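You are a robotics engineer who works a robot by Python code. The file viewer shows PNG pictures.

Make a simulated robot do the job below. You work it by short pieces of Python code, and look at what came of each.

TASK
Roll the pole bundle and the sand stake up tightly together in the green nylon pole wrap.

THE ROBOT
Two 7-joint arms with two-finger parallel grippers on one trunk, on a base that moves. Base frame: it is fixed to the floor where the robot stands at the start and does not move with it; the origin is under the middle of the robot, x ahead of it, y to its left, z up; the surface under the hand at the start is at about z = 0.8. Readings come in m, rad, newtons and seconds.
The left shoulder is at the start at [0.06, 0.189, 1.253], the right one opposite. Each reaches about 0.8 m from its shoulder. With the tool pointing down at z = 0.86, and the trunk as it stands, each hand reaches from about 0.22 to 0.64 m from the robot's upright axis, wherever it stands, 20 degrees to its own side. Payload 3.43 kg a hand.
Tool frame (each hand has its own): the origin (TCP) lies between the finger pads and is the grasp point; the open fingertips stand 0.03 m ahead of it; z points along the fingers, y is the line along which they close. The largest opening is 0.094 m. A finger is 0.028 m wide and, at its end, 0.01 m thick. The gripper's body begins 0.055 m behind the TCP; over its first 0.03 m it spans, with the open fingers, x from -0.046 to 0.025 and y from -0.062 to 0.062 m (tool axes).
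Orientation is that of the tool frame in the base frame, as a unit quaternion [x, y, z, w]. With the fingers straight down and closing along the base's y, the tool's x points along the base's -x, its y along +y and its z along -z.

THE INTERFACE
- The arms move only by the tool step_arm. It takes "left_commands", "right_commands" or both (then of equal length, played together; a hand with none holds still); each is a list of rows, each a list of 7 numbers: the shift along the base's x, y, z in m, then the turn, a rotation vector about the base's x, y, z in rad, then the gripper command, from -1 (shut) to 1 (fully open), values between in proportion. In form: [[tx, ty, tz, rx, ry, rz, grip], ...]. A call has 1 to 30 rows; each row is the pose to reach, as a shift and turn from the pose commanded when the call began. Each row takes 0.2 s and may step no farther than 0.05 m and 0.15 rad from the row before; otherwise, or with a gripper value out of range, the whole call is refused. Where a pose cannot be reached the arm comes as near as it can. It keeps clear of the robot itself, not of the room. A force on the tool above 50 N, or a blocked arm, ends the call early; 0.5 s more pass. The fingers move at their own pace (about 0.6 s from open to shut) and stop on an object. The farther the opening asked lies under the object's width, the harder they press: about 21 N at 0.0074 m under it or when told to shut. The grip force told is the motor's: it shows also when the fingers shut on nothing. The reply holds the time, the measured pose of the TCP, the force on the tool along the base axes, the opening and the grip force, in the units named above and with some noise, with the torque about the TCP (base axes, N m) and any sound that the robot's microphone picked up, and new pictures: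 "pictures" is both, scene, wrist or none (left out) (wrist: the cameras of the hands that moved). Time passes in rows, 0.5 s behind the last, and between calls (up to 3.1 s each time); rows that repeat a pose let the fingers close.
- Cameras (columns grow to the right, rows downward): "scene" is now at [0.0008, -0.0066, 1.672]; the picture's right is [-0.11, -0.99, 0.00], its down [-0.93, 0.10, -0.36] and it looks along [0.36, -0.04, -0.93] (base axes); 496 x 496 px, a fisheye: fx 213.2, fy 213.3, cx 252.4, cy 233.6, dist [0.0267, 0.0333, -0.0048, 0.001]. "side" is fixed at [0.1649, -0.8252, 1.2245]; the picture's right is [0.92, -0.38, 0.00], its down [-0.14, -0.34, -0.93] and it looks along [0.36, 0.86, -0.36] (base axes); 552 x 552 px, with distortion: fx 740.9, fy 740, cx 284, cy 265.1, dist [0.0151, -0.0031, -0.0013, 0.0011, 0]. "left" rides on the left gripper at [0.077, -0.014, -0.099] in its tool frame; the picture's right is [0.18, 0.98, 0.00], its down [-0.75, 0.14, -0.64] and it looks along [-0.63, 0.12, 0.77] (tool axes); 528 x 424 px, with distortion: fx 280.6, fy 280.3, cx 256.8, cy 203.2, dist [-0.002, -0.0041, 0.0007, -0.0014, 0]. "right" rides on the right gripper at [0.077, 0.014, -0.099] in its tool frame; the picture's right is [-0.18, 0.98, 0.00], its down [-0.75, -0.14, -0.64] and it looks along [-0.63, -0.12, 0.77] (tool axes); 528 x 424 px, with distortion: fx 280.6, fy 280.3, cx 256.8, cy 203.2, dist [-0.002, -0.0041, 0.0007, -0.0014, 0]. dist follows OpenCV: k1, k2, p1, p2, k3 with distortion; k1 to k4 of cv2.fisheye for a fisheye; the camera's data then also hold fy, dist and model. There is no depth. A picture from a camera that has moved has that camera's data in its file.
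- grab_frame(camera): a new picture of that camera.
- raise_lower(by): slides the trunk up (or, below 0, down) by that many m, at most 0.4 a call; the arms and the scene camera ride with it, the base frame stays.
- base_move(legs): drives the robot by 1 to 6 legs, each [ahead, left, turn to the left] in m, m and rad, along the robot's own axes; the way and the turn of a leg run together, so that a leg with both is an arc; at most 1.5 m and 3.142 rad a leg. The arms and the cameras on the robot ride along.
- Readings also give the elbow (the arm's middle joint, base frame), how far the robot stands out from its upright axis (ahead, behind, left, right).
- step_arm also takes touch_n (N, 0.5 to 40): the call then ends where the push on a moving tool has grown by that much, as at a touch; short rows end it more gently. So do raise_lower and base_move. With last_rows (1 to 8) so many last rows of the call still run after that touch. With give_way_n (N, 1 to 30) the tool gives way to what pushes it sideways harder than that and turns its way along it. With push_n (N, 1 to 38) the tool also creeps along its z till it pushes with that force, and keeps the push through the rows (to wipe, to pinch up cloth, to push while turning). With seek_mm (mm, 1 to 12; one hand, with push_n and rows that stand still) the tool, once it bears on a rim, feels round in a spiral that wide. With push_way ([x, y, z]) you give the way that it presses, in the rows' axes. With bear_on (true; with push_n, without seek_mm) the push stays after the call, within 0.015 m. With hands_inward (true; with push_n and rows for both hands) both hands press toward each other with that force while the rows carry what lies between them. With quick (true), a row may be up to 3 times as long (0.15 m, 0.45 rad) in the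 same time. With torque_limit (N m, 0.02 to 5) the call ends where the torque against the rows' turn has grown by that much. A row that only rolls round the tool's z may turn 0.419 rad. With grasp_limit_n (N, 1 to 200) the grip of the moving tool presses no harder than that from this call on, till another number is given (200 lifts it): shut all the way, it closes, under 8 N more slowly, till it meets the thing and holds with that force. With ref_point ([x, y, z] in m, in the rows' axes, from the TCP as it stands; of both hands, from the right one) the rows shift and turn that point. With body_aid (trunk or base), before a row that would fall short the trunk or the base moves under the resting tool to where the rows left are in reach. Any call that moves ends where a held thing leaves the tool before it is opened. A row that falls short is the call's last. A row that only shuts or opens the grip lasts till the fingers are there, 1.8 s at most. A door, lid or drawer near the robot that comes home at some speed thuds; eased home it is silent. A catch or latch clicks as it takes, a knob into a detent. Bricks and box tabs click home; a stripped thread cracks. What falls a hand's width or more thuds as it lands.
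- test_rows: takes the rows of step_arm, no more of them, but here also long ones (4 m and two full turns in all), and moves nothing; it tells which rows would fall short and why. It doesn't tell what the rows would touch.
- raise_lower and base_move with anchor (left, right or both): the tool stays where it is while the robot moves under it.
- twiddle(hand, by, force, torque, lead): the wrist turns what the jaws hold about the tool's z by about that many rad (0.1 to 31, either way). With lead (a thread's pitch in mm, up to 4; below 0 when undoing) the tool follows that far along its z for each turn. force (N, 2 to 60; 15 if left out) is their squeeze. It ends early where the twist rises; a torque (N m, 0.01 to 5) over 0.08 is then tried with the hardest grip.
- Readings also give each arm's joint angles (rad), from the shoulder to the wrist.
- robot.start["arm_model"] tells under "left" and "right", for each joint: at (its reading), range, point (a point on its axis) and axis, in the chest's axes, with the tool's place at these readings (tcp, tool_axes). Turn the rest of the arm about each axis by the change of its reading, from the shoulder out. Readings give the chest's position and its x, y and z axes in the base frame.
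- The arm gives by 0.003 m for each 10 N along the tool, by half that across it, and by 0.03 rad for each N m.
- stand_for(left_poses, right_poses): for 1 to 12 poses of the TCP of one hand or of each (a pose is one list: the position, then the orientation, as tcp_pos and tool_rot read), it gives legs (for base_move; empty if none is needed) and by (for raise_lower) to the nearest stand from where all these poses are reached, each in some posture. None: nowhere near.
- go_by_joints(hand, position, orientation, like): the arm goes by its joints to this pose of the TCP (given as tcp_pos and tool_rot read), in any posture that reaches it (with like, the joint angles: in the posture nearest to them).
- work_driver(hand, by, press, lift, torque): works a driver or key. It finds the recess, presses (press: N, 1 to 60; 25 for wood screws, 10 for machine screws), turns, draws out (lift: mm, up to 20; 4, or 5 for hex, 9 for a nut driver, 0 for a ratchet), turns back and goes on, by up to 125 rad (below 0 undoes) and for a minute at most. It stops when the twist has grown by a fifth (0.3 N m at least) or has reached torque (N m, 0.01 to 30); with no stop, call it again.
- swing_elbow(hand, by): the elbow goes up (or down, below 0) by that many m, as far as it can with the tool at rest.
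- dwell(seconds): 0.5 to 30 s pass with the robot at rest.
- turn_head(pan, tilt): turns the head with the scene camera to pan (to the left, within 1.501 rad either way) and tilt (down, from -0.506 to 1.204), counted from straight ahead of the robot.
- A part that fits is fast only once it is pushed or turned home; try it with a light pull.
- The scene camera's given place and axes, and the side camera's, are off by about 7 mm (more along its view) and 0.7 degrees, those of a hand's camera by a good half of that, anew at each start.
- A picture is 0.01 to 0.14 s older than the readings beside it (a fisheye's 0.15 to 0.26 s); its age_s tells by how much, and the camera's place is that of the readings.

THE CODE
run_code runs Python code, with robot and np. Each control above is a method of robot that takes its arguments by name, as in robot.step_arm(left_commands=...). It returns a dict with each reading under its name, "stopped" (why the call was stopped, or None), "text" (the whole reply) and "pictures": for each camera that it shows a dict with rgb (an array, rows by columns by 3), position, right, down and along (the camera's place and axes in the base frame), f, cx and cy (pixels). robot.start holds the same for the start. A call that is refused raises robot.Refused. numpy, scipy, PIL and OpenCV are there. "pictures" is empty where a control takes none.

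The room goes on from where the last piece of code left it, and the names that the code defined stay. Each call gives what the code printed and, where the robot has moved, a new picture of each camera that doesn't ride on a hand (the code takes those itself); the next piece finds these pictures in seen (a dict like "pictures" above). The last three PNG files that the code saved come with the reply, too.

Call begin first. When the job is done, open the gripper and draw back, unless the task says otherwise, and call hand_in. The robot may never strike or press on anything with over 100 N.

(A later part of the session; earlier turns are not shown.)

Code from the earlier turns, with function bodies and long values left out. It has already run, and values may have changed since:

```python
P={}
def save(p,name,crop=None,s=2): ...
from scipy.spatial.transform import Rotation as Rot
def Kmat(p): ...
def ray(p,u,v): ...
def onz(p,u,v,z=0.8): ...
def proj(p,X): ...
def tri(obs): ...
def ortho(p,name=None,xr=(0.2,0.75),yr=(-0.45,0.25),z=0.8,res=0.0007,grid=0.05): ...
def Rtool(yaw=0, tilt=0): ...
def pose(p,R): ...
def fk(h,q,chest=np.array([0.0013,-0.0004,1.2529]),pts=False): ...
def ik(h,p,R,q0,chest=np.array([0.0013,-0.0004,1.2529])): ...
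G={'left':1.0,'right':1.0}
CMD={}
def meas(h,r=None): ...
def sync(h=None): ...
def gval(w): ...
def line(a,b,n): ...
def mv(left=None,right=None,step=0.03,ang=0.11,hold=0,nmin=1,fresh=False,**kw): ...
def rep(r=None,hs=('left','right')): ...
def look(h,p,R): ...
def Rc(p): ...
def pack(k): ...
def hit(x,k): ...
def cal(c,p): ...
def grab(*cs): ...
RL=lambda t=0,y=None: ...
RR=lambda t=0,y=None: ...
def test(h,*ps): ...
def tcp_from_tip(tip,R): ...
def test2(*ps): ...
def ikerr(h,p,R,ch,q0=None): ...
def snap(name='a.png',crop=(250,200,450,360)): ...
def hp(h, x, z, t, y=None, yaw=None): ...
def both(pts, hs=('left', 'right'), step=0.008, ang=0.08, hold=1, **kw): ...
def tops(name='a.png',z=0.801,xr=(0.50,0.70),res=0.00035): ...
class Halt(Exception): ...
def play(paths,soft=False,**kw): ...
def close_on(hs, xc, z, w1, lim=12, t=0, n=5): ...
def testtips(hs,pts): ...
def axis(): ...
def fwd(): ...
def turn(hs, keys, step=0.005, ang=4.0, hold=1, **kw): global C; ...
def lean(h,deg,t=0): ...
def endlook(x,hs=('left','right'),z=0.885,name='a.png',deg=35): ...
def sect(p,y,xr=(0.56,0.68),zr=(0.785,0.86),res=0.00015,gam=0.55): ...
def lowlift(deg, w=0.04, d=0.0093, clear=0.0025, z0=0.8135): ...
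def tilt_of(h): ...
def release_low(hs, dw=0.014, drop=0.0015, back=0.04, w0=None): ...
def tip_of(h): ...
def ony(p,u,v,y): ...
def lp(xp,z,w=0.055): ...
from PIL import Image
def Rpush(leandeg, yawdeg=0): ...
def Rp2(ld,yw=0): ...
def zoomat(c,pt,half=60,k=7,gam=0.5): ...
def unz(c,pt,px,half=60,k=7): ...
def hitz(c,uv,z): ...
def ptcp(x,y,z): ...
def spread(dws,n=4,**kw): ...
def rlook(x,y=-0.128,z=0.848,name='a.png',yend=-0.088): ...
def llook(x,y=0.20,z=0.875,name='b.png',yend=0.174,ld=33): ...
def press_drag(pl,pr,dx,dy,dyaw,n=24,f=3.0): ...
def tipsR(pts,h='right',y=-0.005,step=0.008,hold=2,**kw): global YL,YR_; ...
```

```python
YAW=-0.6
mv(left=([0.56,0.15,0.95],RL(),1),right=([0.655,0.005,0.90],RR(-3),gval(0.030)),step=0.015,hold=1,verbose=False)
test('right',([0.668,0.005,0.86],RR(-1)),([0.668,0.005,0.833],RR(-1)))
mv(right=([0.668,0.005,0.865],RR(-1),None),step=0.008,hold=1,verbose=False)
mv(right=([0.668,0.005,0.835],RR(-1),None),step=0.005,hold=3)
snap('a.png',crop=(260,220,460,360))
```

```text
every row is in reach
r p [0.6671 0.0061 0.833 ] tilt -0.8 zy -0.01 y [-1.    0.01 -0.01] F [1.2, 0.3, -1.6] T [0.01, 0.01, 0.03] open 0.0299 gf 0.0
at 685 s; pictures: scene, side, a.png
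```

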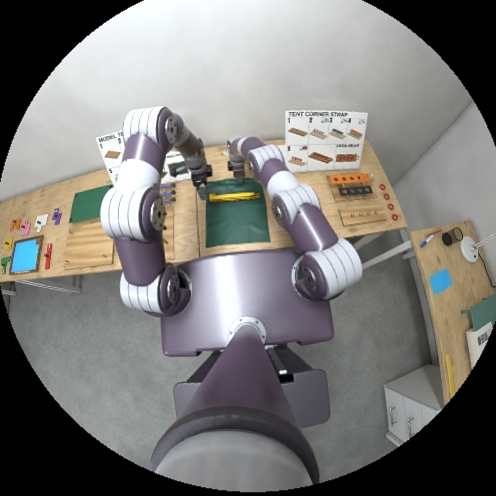

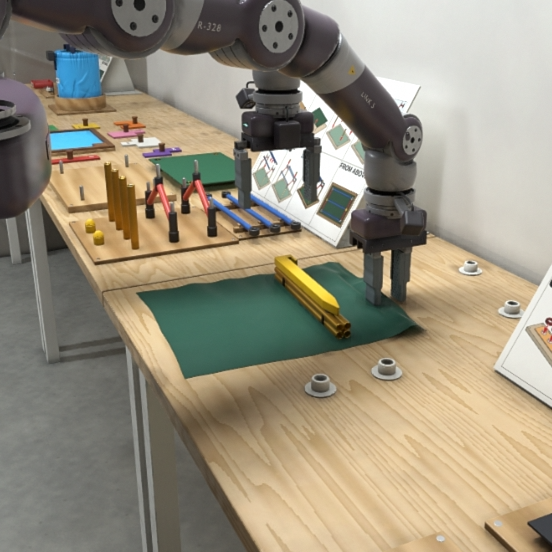

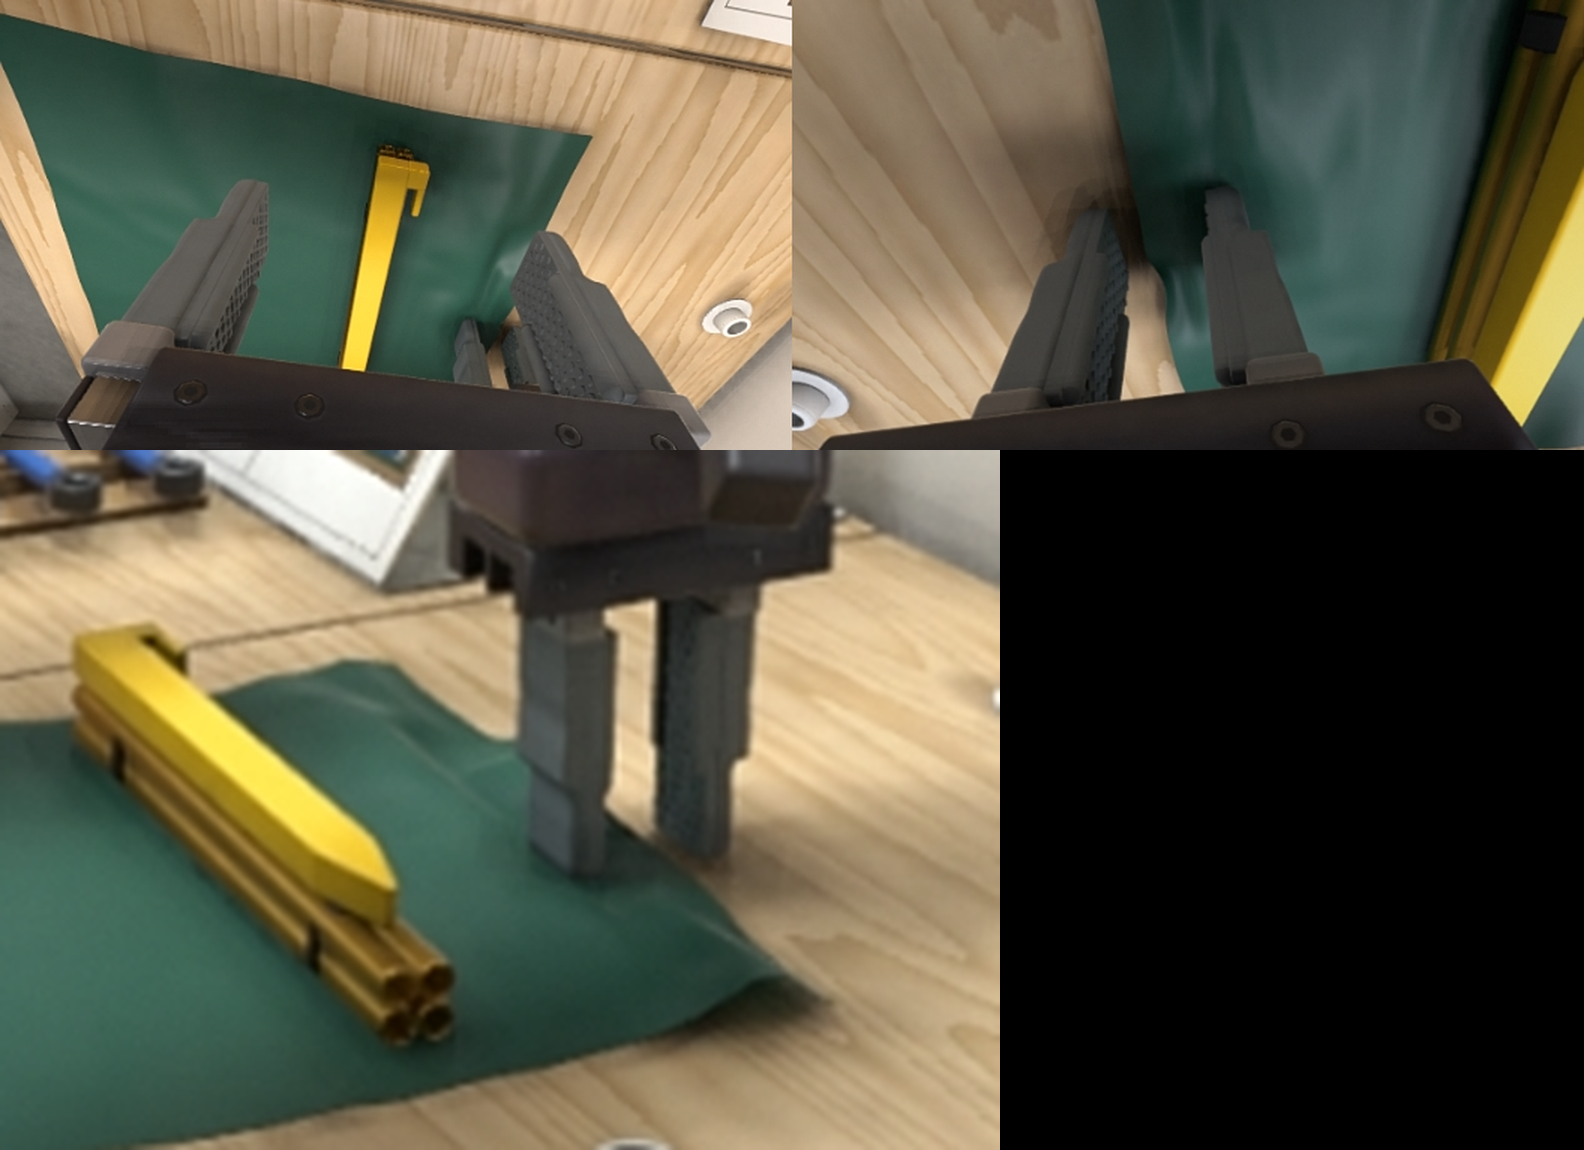

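```python
mv(right=([0.668,0.005,0.8325],RR(0),None),step=0.002,hold=1,verbose=False)
play({'right':[(CMD['right'][0],CMD['right'][1],G['right'])]*5},push_n=2.5)
p0,R=CMD['right']; L=[]
ws=[0.030,0.025,0.020,0.015,0.010,0.005,0,0,0,0,0]
for k,w in enumerate(ws):
    L.append((p0+[-0.013*min((k+1)/6,1),0,0],R,gval(w)))
play({'right':L},push_n=2.5,grasp_limit_n=16)
mv(right=(CMD['right'][0]+[-0.006,0,0.03],None,None),step=0.005,hold=2)
snap('a.png',crop=(260,220,460,360))
```

```text
r p [0.6682 0.0061 0.8307] tilt 0.2 zy -0.01 y [-1.    0.01  0.  ] F [0.5, 0.1, 2.2] T [0.06, -0.01, 0.03] open 0.0297 gf 0.1
r p [0.6558 0.0056 0.8305] tilt 0.5 zy -0.00 y [-1.    0.01  0.01] F [-0.2, -0.2, 2.0] T [0.02, 0.05, 0.0] open 0.0017 gf 20.8
r p [0.6492 0.0068 0.8603] tilt 0.4 zy -0.00 y [-1.    0.01  0.01] F [-0.1, 0.0, 0.7] T [0.05, 0.01, -0.01] open 0.0017 gf 20.7
at 692 s; pictures: scene, side, a.png
```

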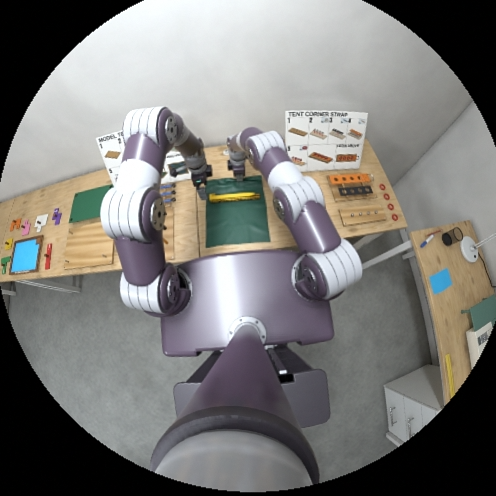

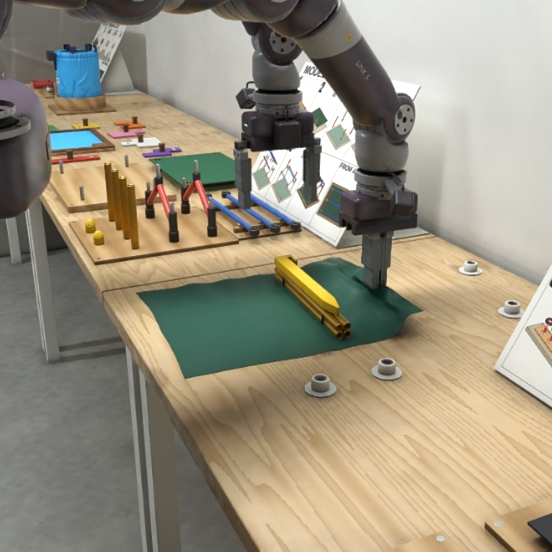

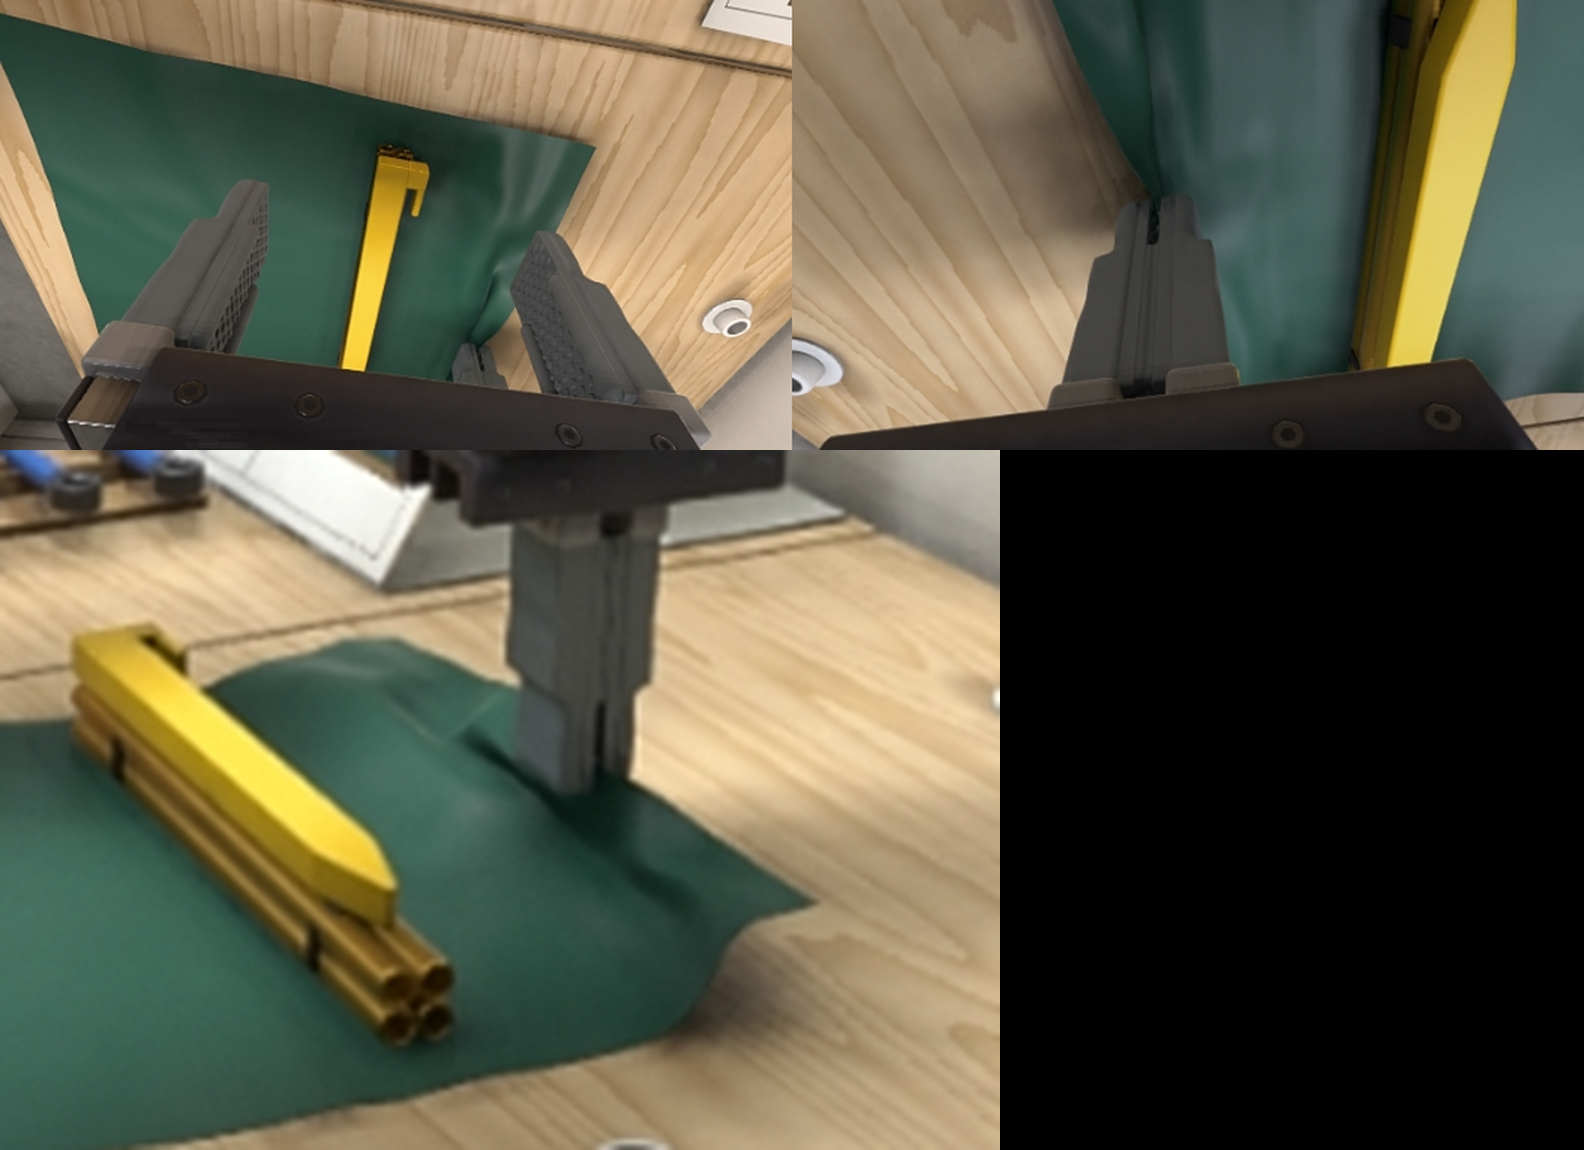

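```python
mv(left=([0.56,0.17,0.96],RL(),1),step=0.015,verbose=False)
tipsR([(0.638,0.845,0,None),(0.618,0.864,0,None),(0.585,0.878,0,None),(0.555,0.873,0,None)],y=0.006,step=0.006)
snap('a.png',crop=(230,210,430,360))
tipsR([(0.537,0.858,0,None),(0.532,0.842,0,None)],y=0.006,step=0.004)
snap('b.png',crop=(230,210,430,360))
```

```text
r p [0.5534 0.0052 0.9047] tilt 0.0 zy -0.01 y [-1.    0.01 -0.  ] F [-0.6, 0.3, -0.4] T [0.02, 0.03, 0.03] open 0.0017 gf 20.9
r p [0.5315 0.0055 0.8713] tilt 0.0 zy -0.01 y [-1.    0.01 -0.  ] F [-0.6, 0.6, -0.3] T [-0.04, -0.03, 0.01] open 0.0017 gf 21.4
at 701 s; pictures: scene, side, a.png, b.png
```

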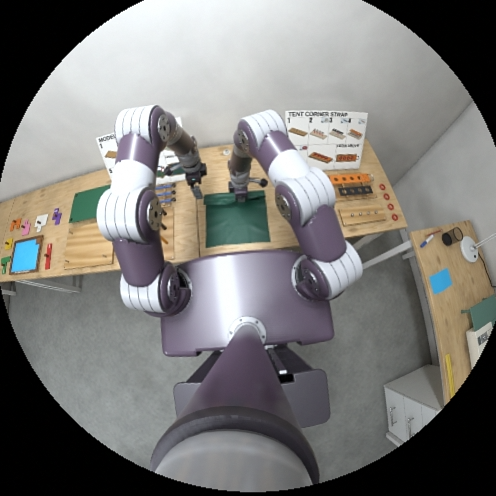

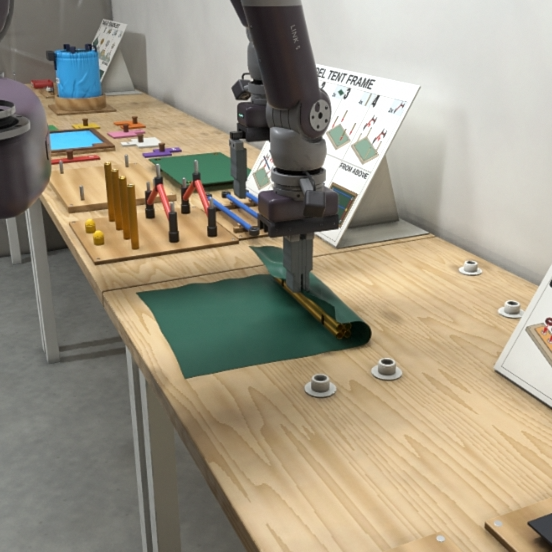

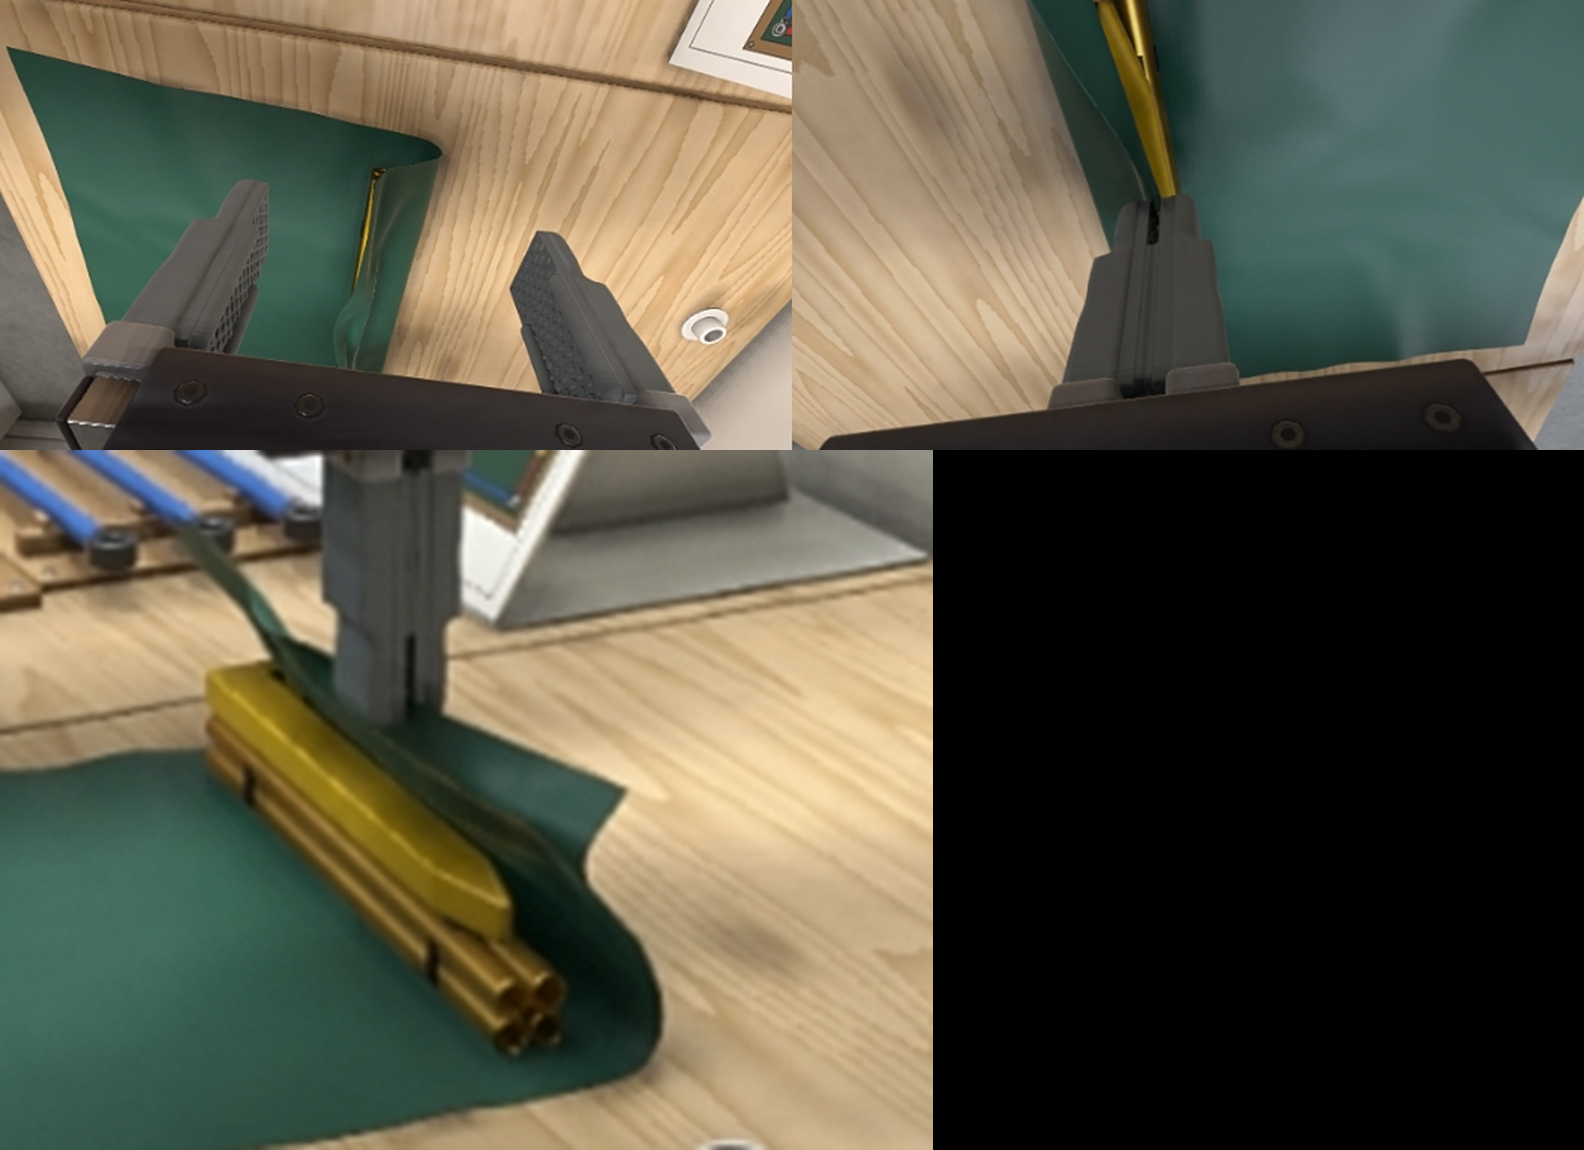

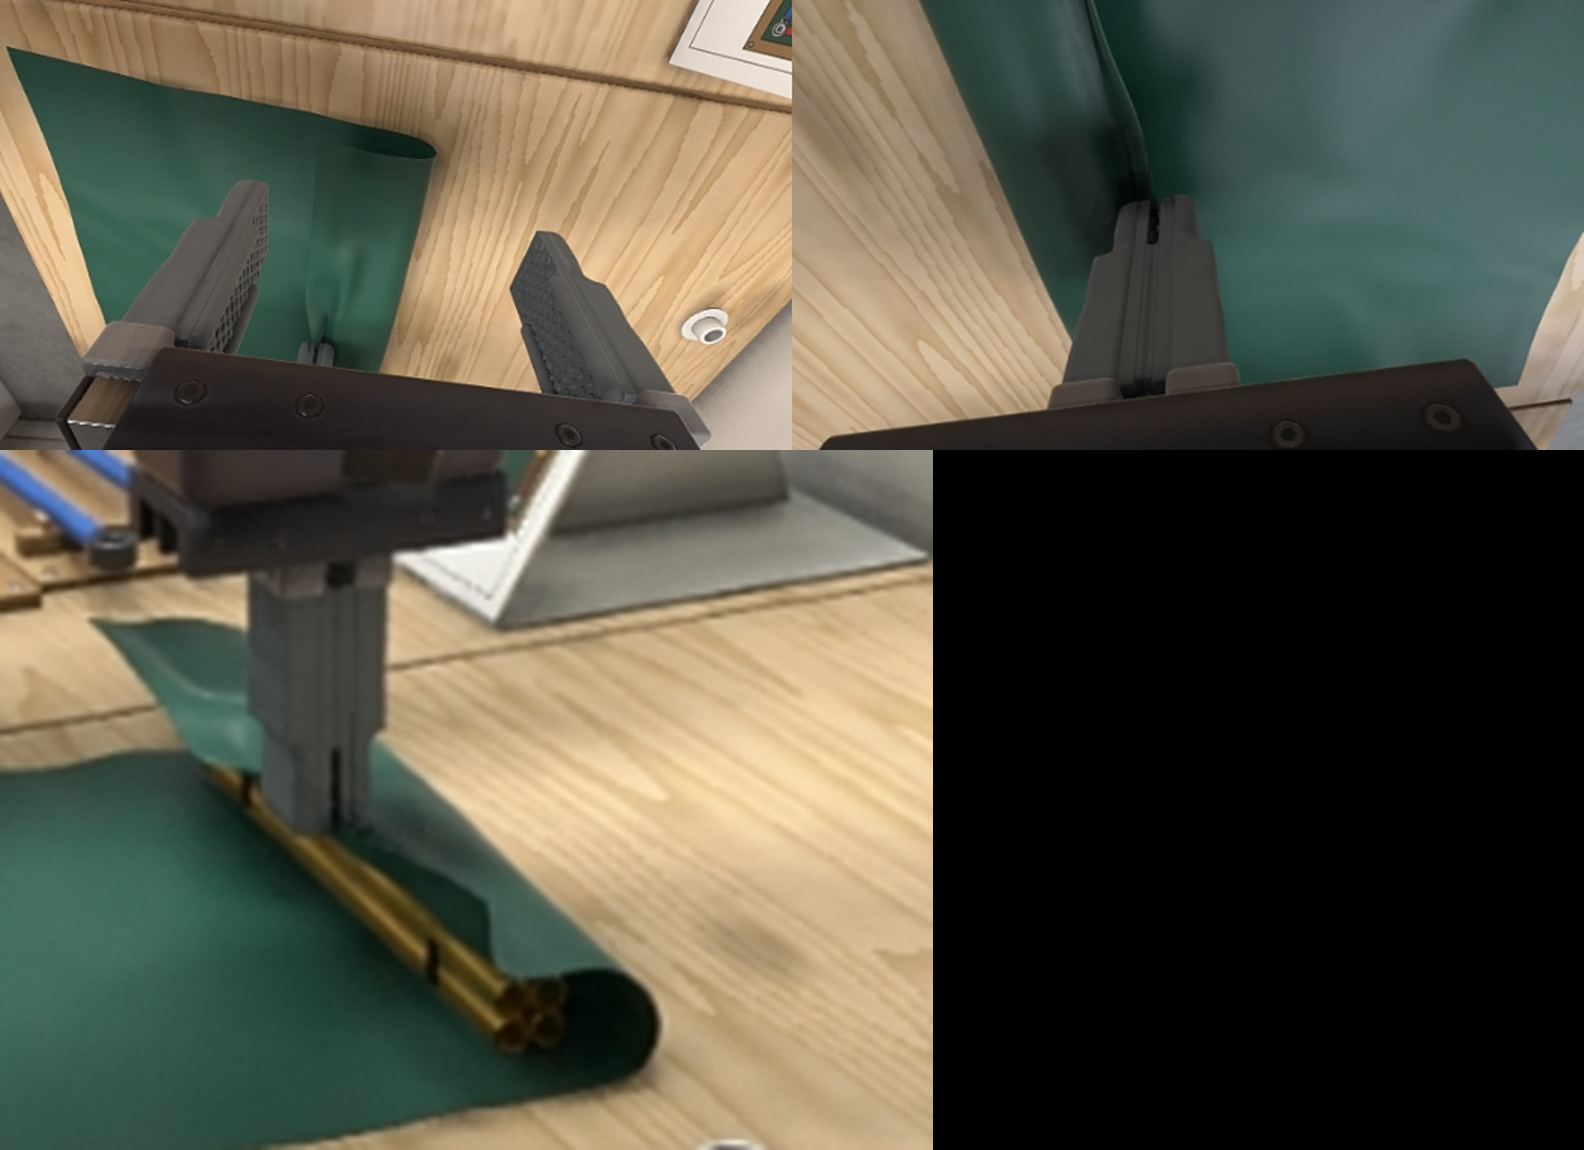

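```python
tipsR([(0.531,0.832,0,None),(0.533,0.820,0,None)],y=0.006,step=0.003)
snap('a.png',crop=(230,210,430,360))
Image.fromarray(sect(P['side'],-0.085,xr=(0.50,0.62))).save('b.png')
```

```text
r p [0.5315 0.0059 0.8509] tilt 0.0 zy -0.01 y [-1.    0.01 -0.  ] F [-0.4, -0.5, -0.5] T [-0.01, 0.02, -0.02] open 0.0017 gf 20.9
at 704 s; pictures: scene, side, a.png, b.png
```

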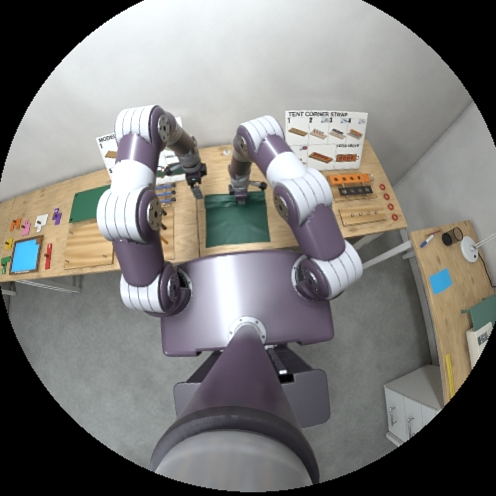

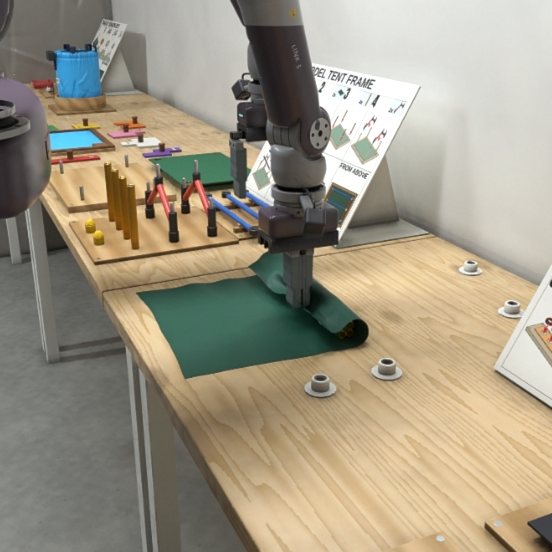

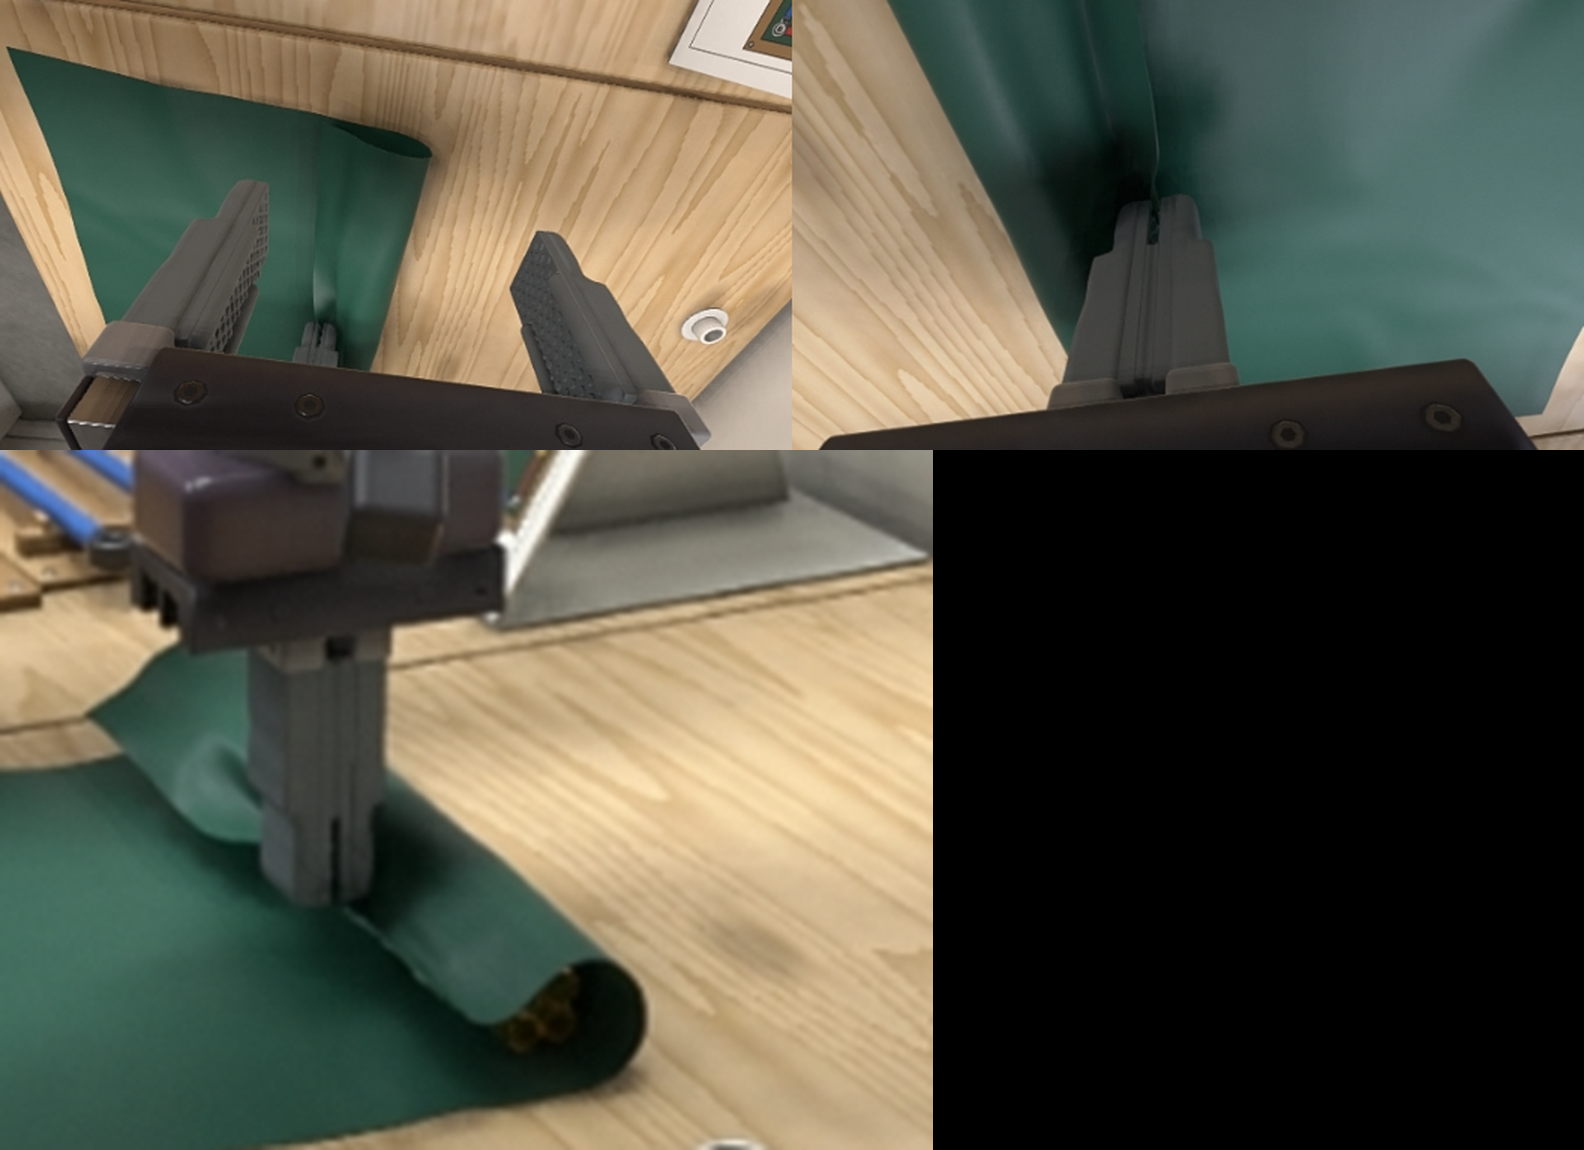

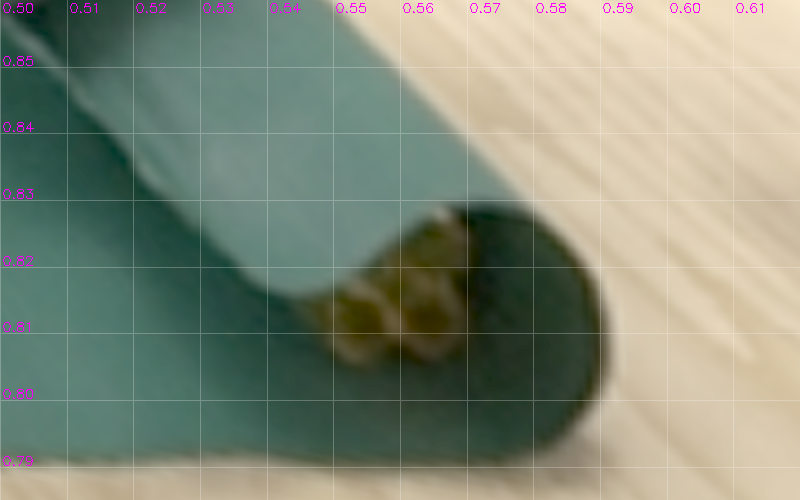

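```python
tipsR([(0.535,0.810,0,None)],y=0.006,step=0.002)
llook(0.60,name='b.png',yend=0.168)
snap('a.png',crop=(230,210,430,360))
```

```text
r p [0.5327 0.0064 0.8425] tilt 0.1 zy -0.01 y [-1.    0.01  0.  ] F [-0.8, -1.0, 5.2] T [-0.05, -0.08, -0.03] open 0.0017 gf 20.9
at 711 s; pictures: scene, side, b.png, a.png
```

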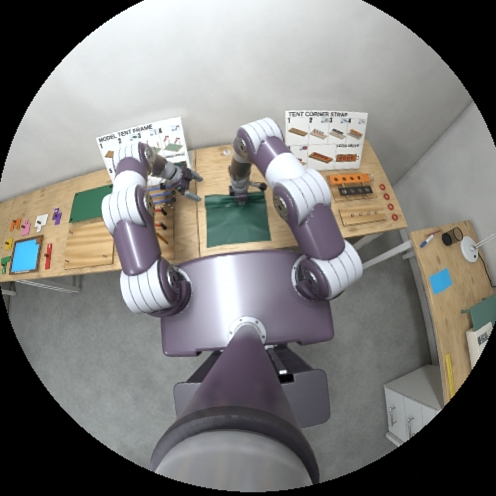

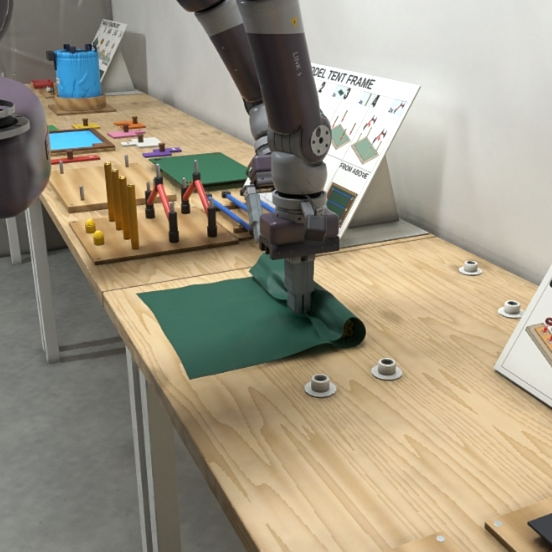

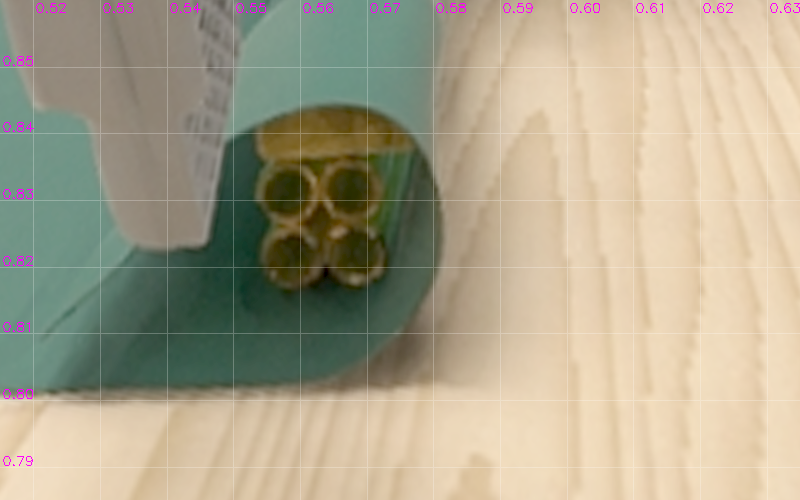

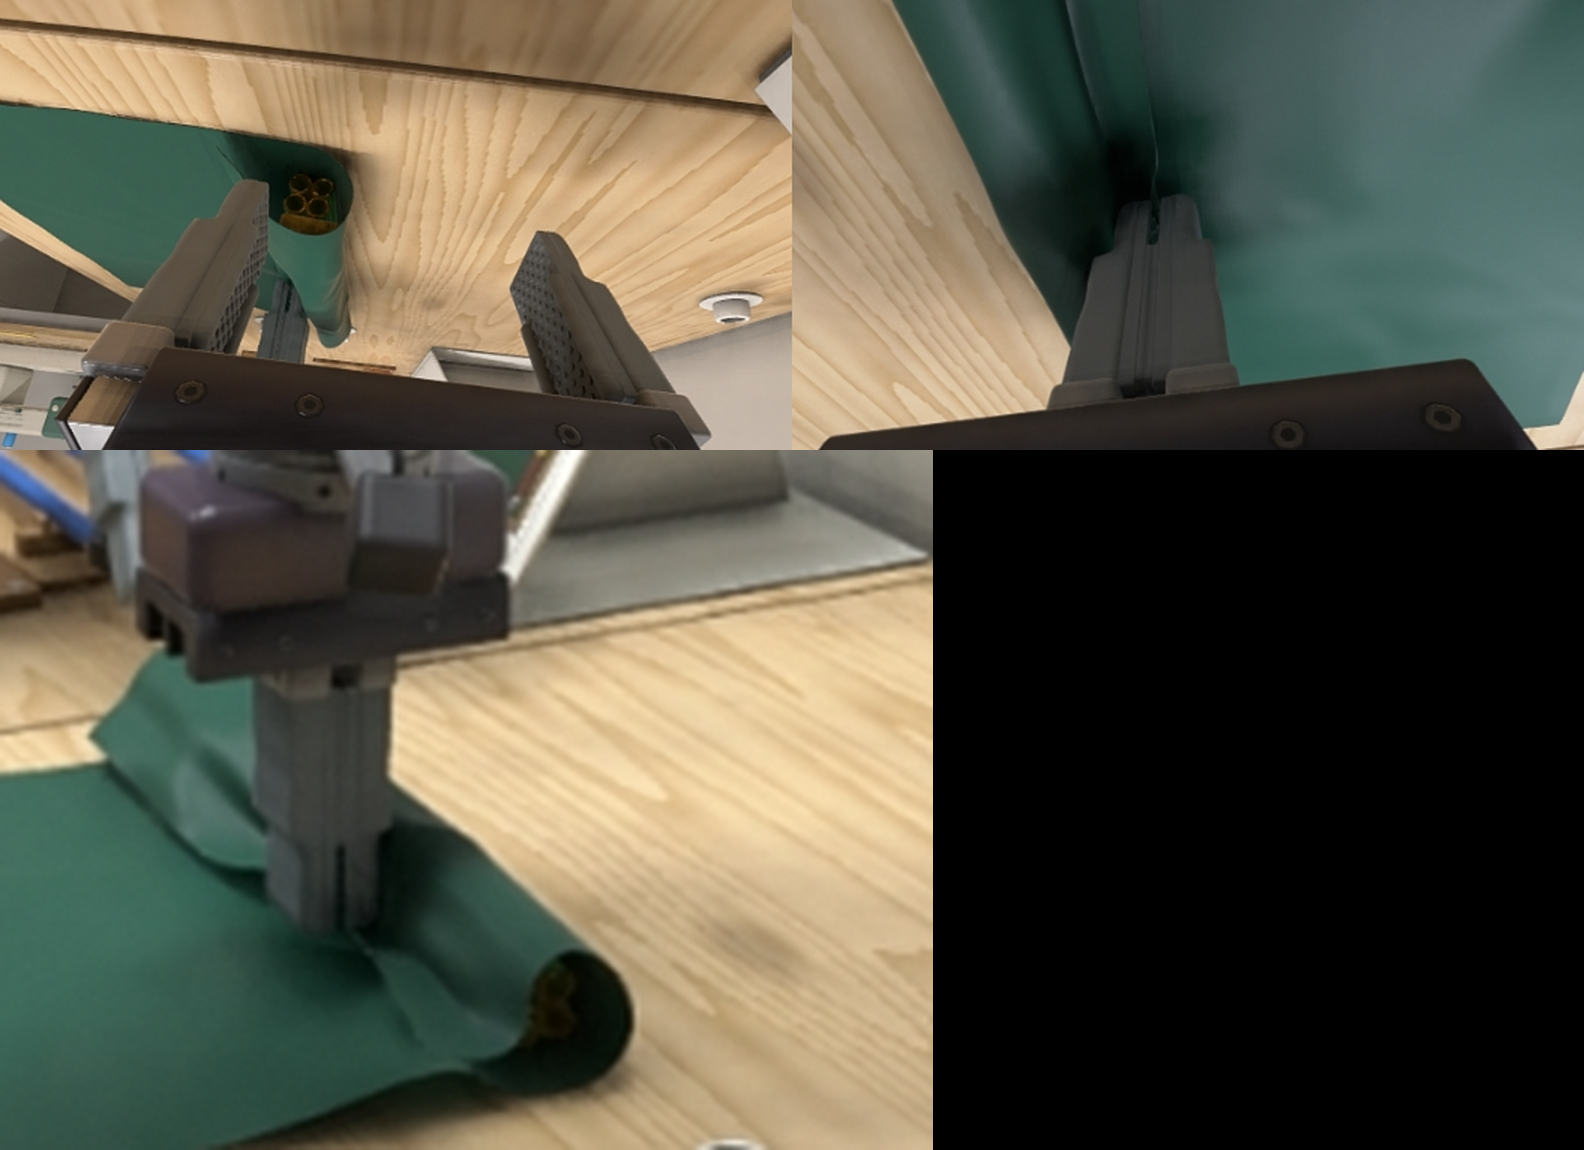

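```python
tipR=np.array([0.534,0.006,0.8145]); Rl=Rot.from_rotvec([np.radians(7),0,0])*RR()
mv(right=(tcp_from_tip(tipR,RR()),RR(),None),step=0.002,verbose=False)
mv(right=(tcp_from_tip(tipR,Rl),Rl,None),ang=0.025,hold=3)
snap('a.png',crop=(230,210,430,360))
Image.fromarray(np.hstack([sect(P['left'],0.145,xr=(0.51,0.61)),sect(P['side'],-0.077,xr=(0.51,0.61))])).save('b.png')
```

```text
r p [0.5334 0.0032 0.8451] tilt -0.4 zy 0.11 y [-1.    0.01 -0.  ] F [0.4, 0.0, -0.2] T [-0.04, 0.01, 0.0] open 0.0017 gf 20.8
at 714 s; pictures: scene, side, a.png, b.png
```

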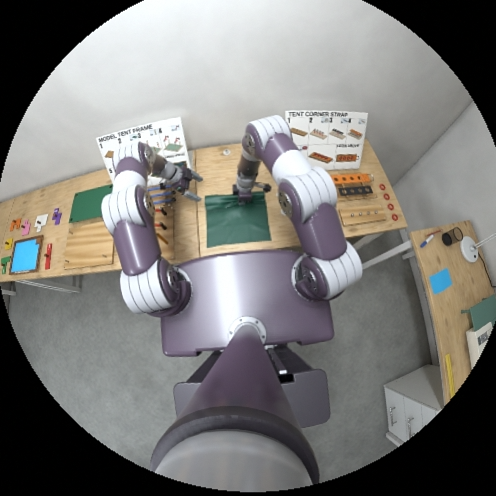

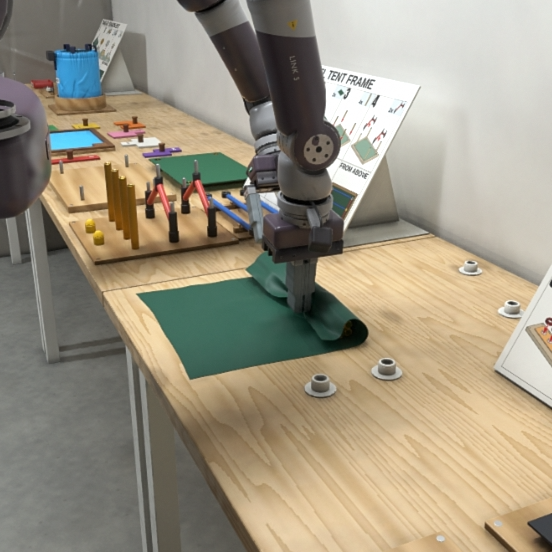

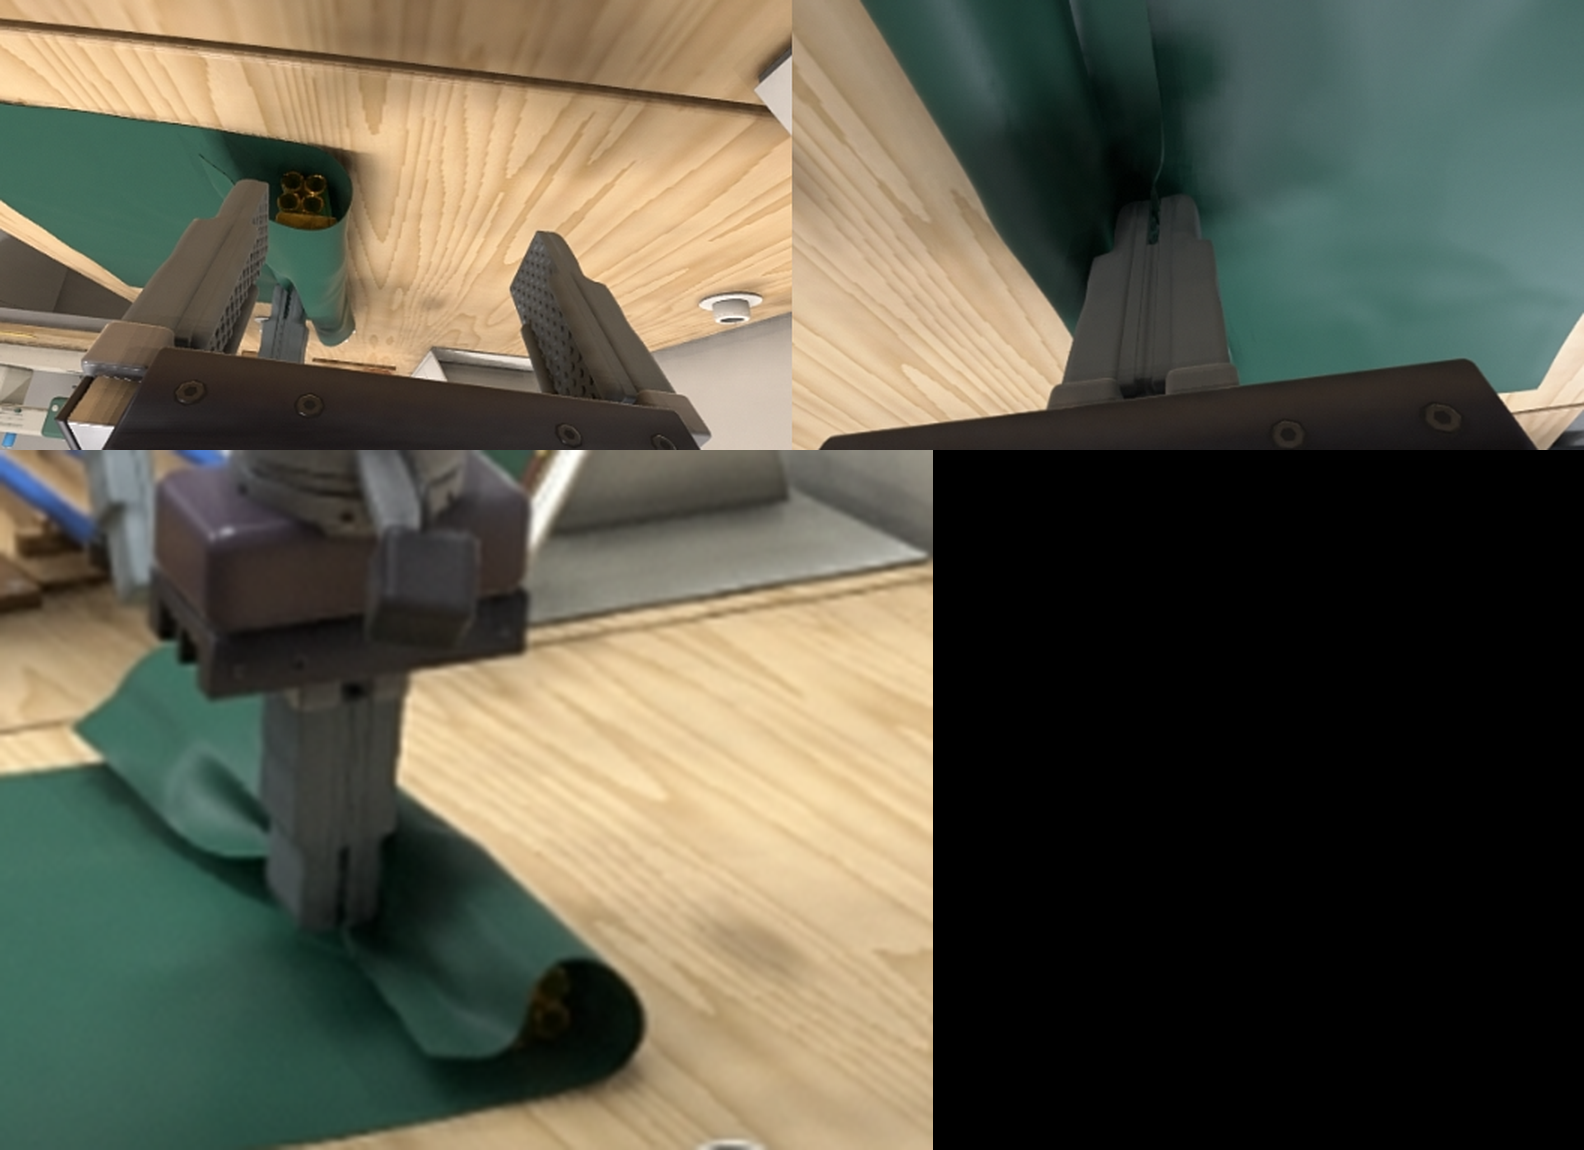

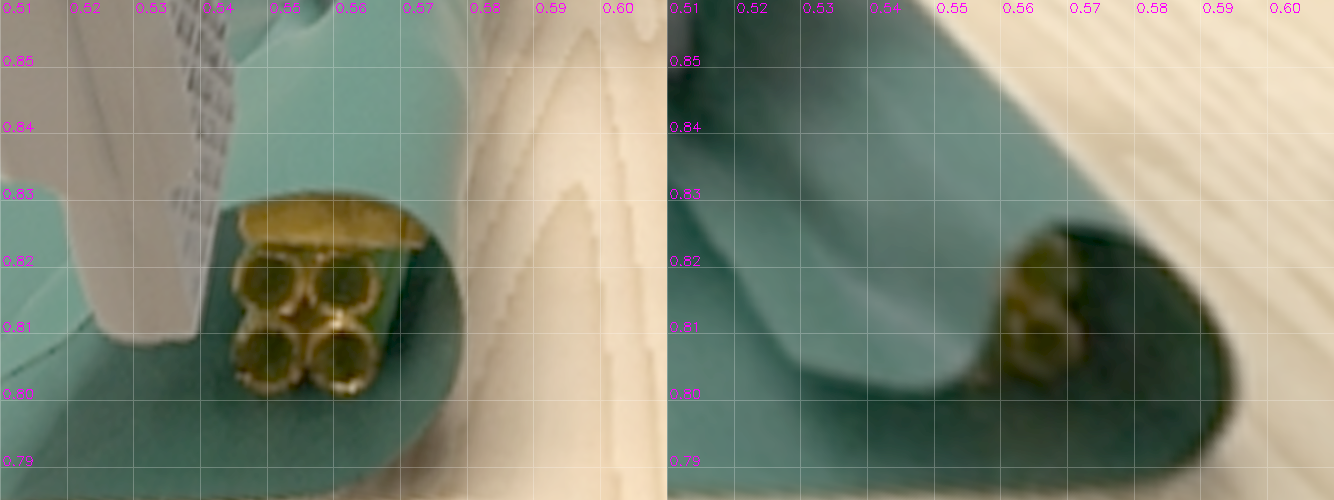

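```python
YAW=0.7; YL=0.10
mv(left=([0.60,0.19,0.935],None,1),step=0.015,verbose=False)
mv(left=([0.57,0.14,0.93],RL(),gval(0.052)),step=0.012,ang=0.06,verbose=False)
both([(0.563,0.865,0,None)],hs=('left',),step=0.008,hold=2)
both([(0.563,0.832,0,None),(0.5685,0.815,0,None),(0.569,0.805,0,None)],hs=('left',),step=0.003,hold=2)
snap('a.png',crop=(230,210,430,360))
```

```text
l p [0.5621 0.099  0.895 ] tilt -0.2 zy -0.01 y [1.   0.01 0.  ] F [-1.1, 0.2, 0.0] T [0.0, 0.05, 0.02] open 0.052 gf 0.0
l p [0.5685 0.1001 0.8346] tilt -0.1 zy -0.00 y [1.   0.01 0.  ] F [-0.3, -0.2, 0.6] T [-0.03, -0.02, 0.01] open 0.052 gf 0.3
at 725 s; pictures: scene, side, a.png
```

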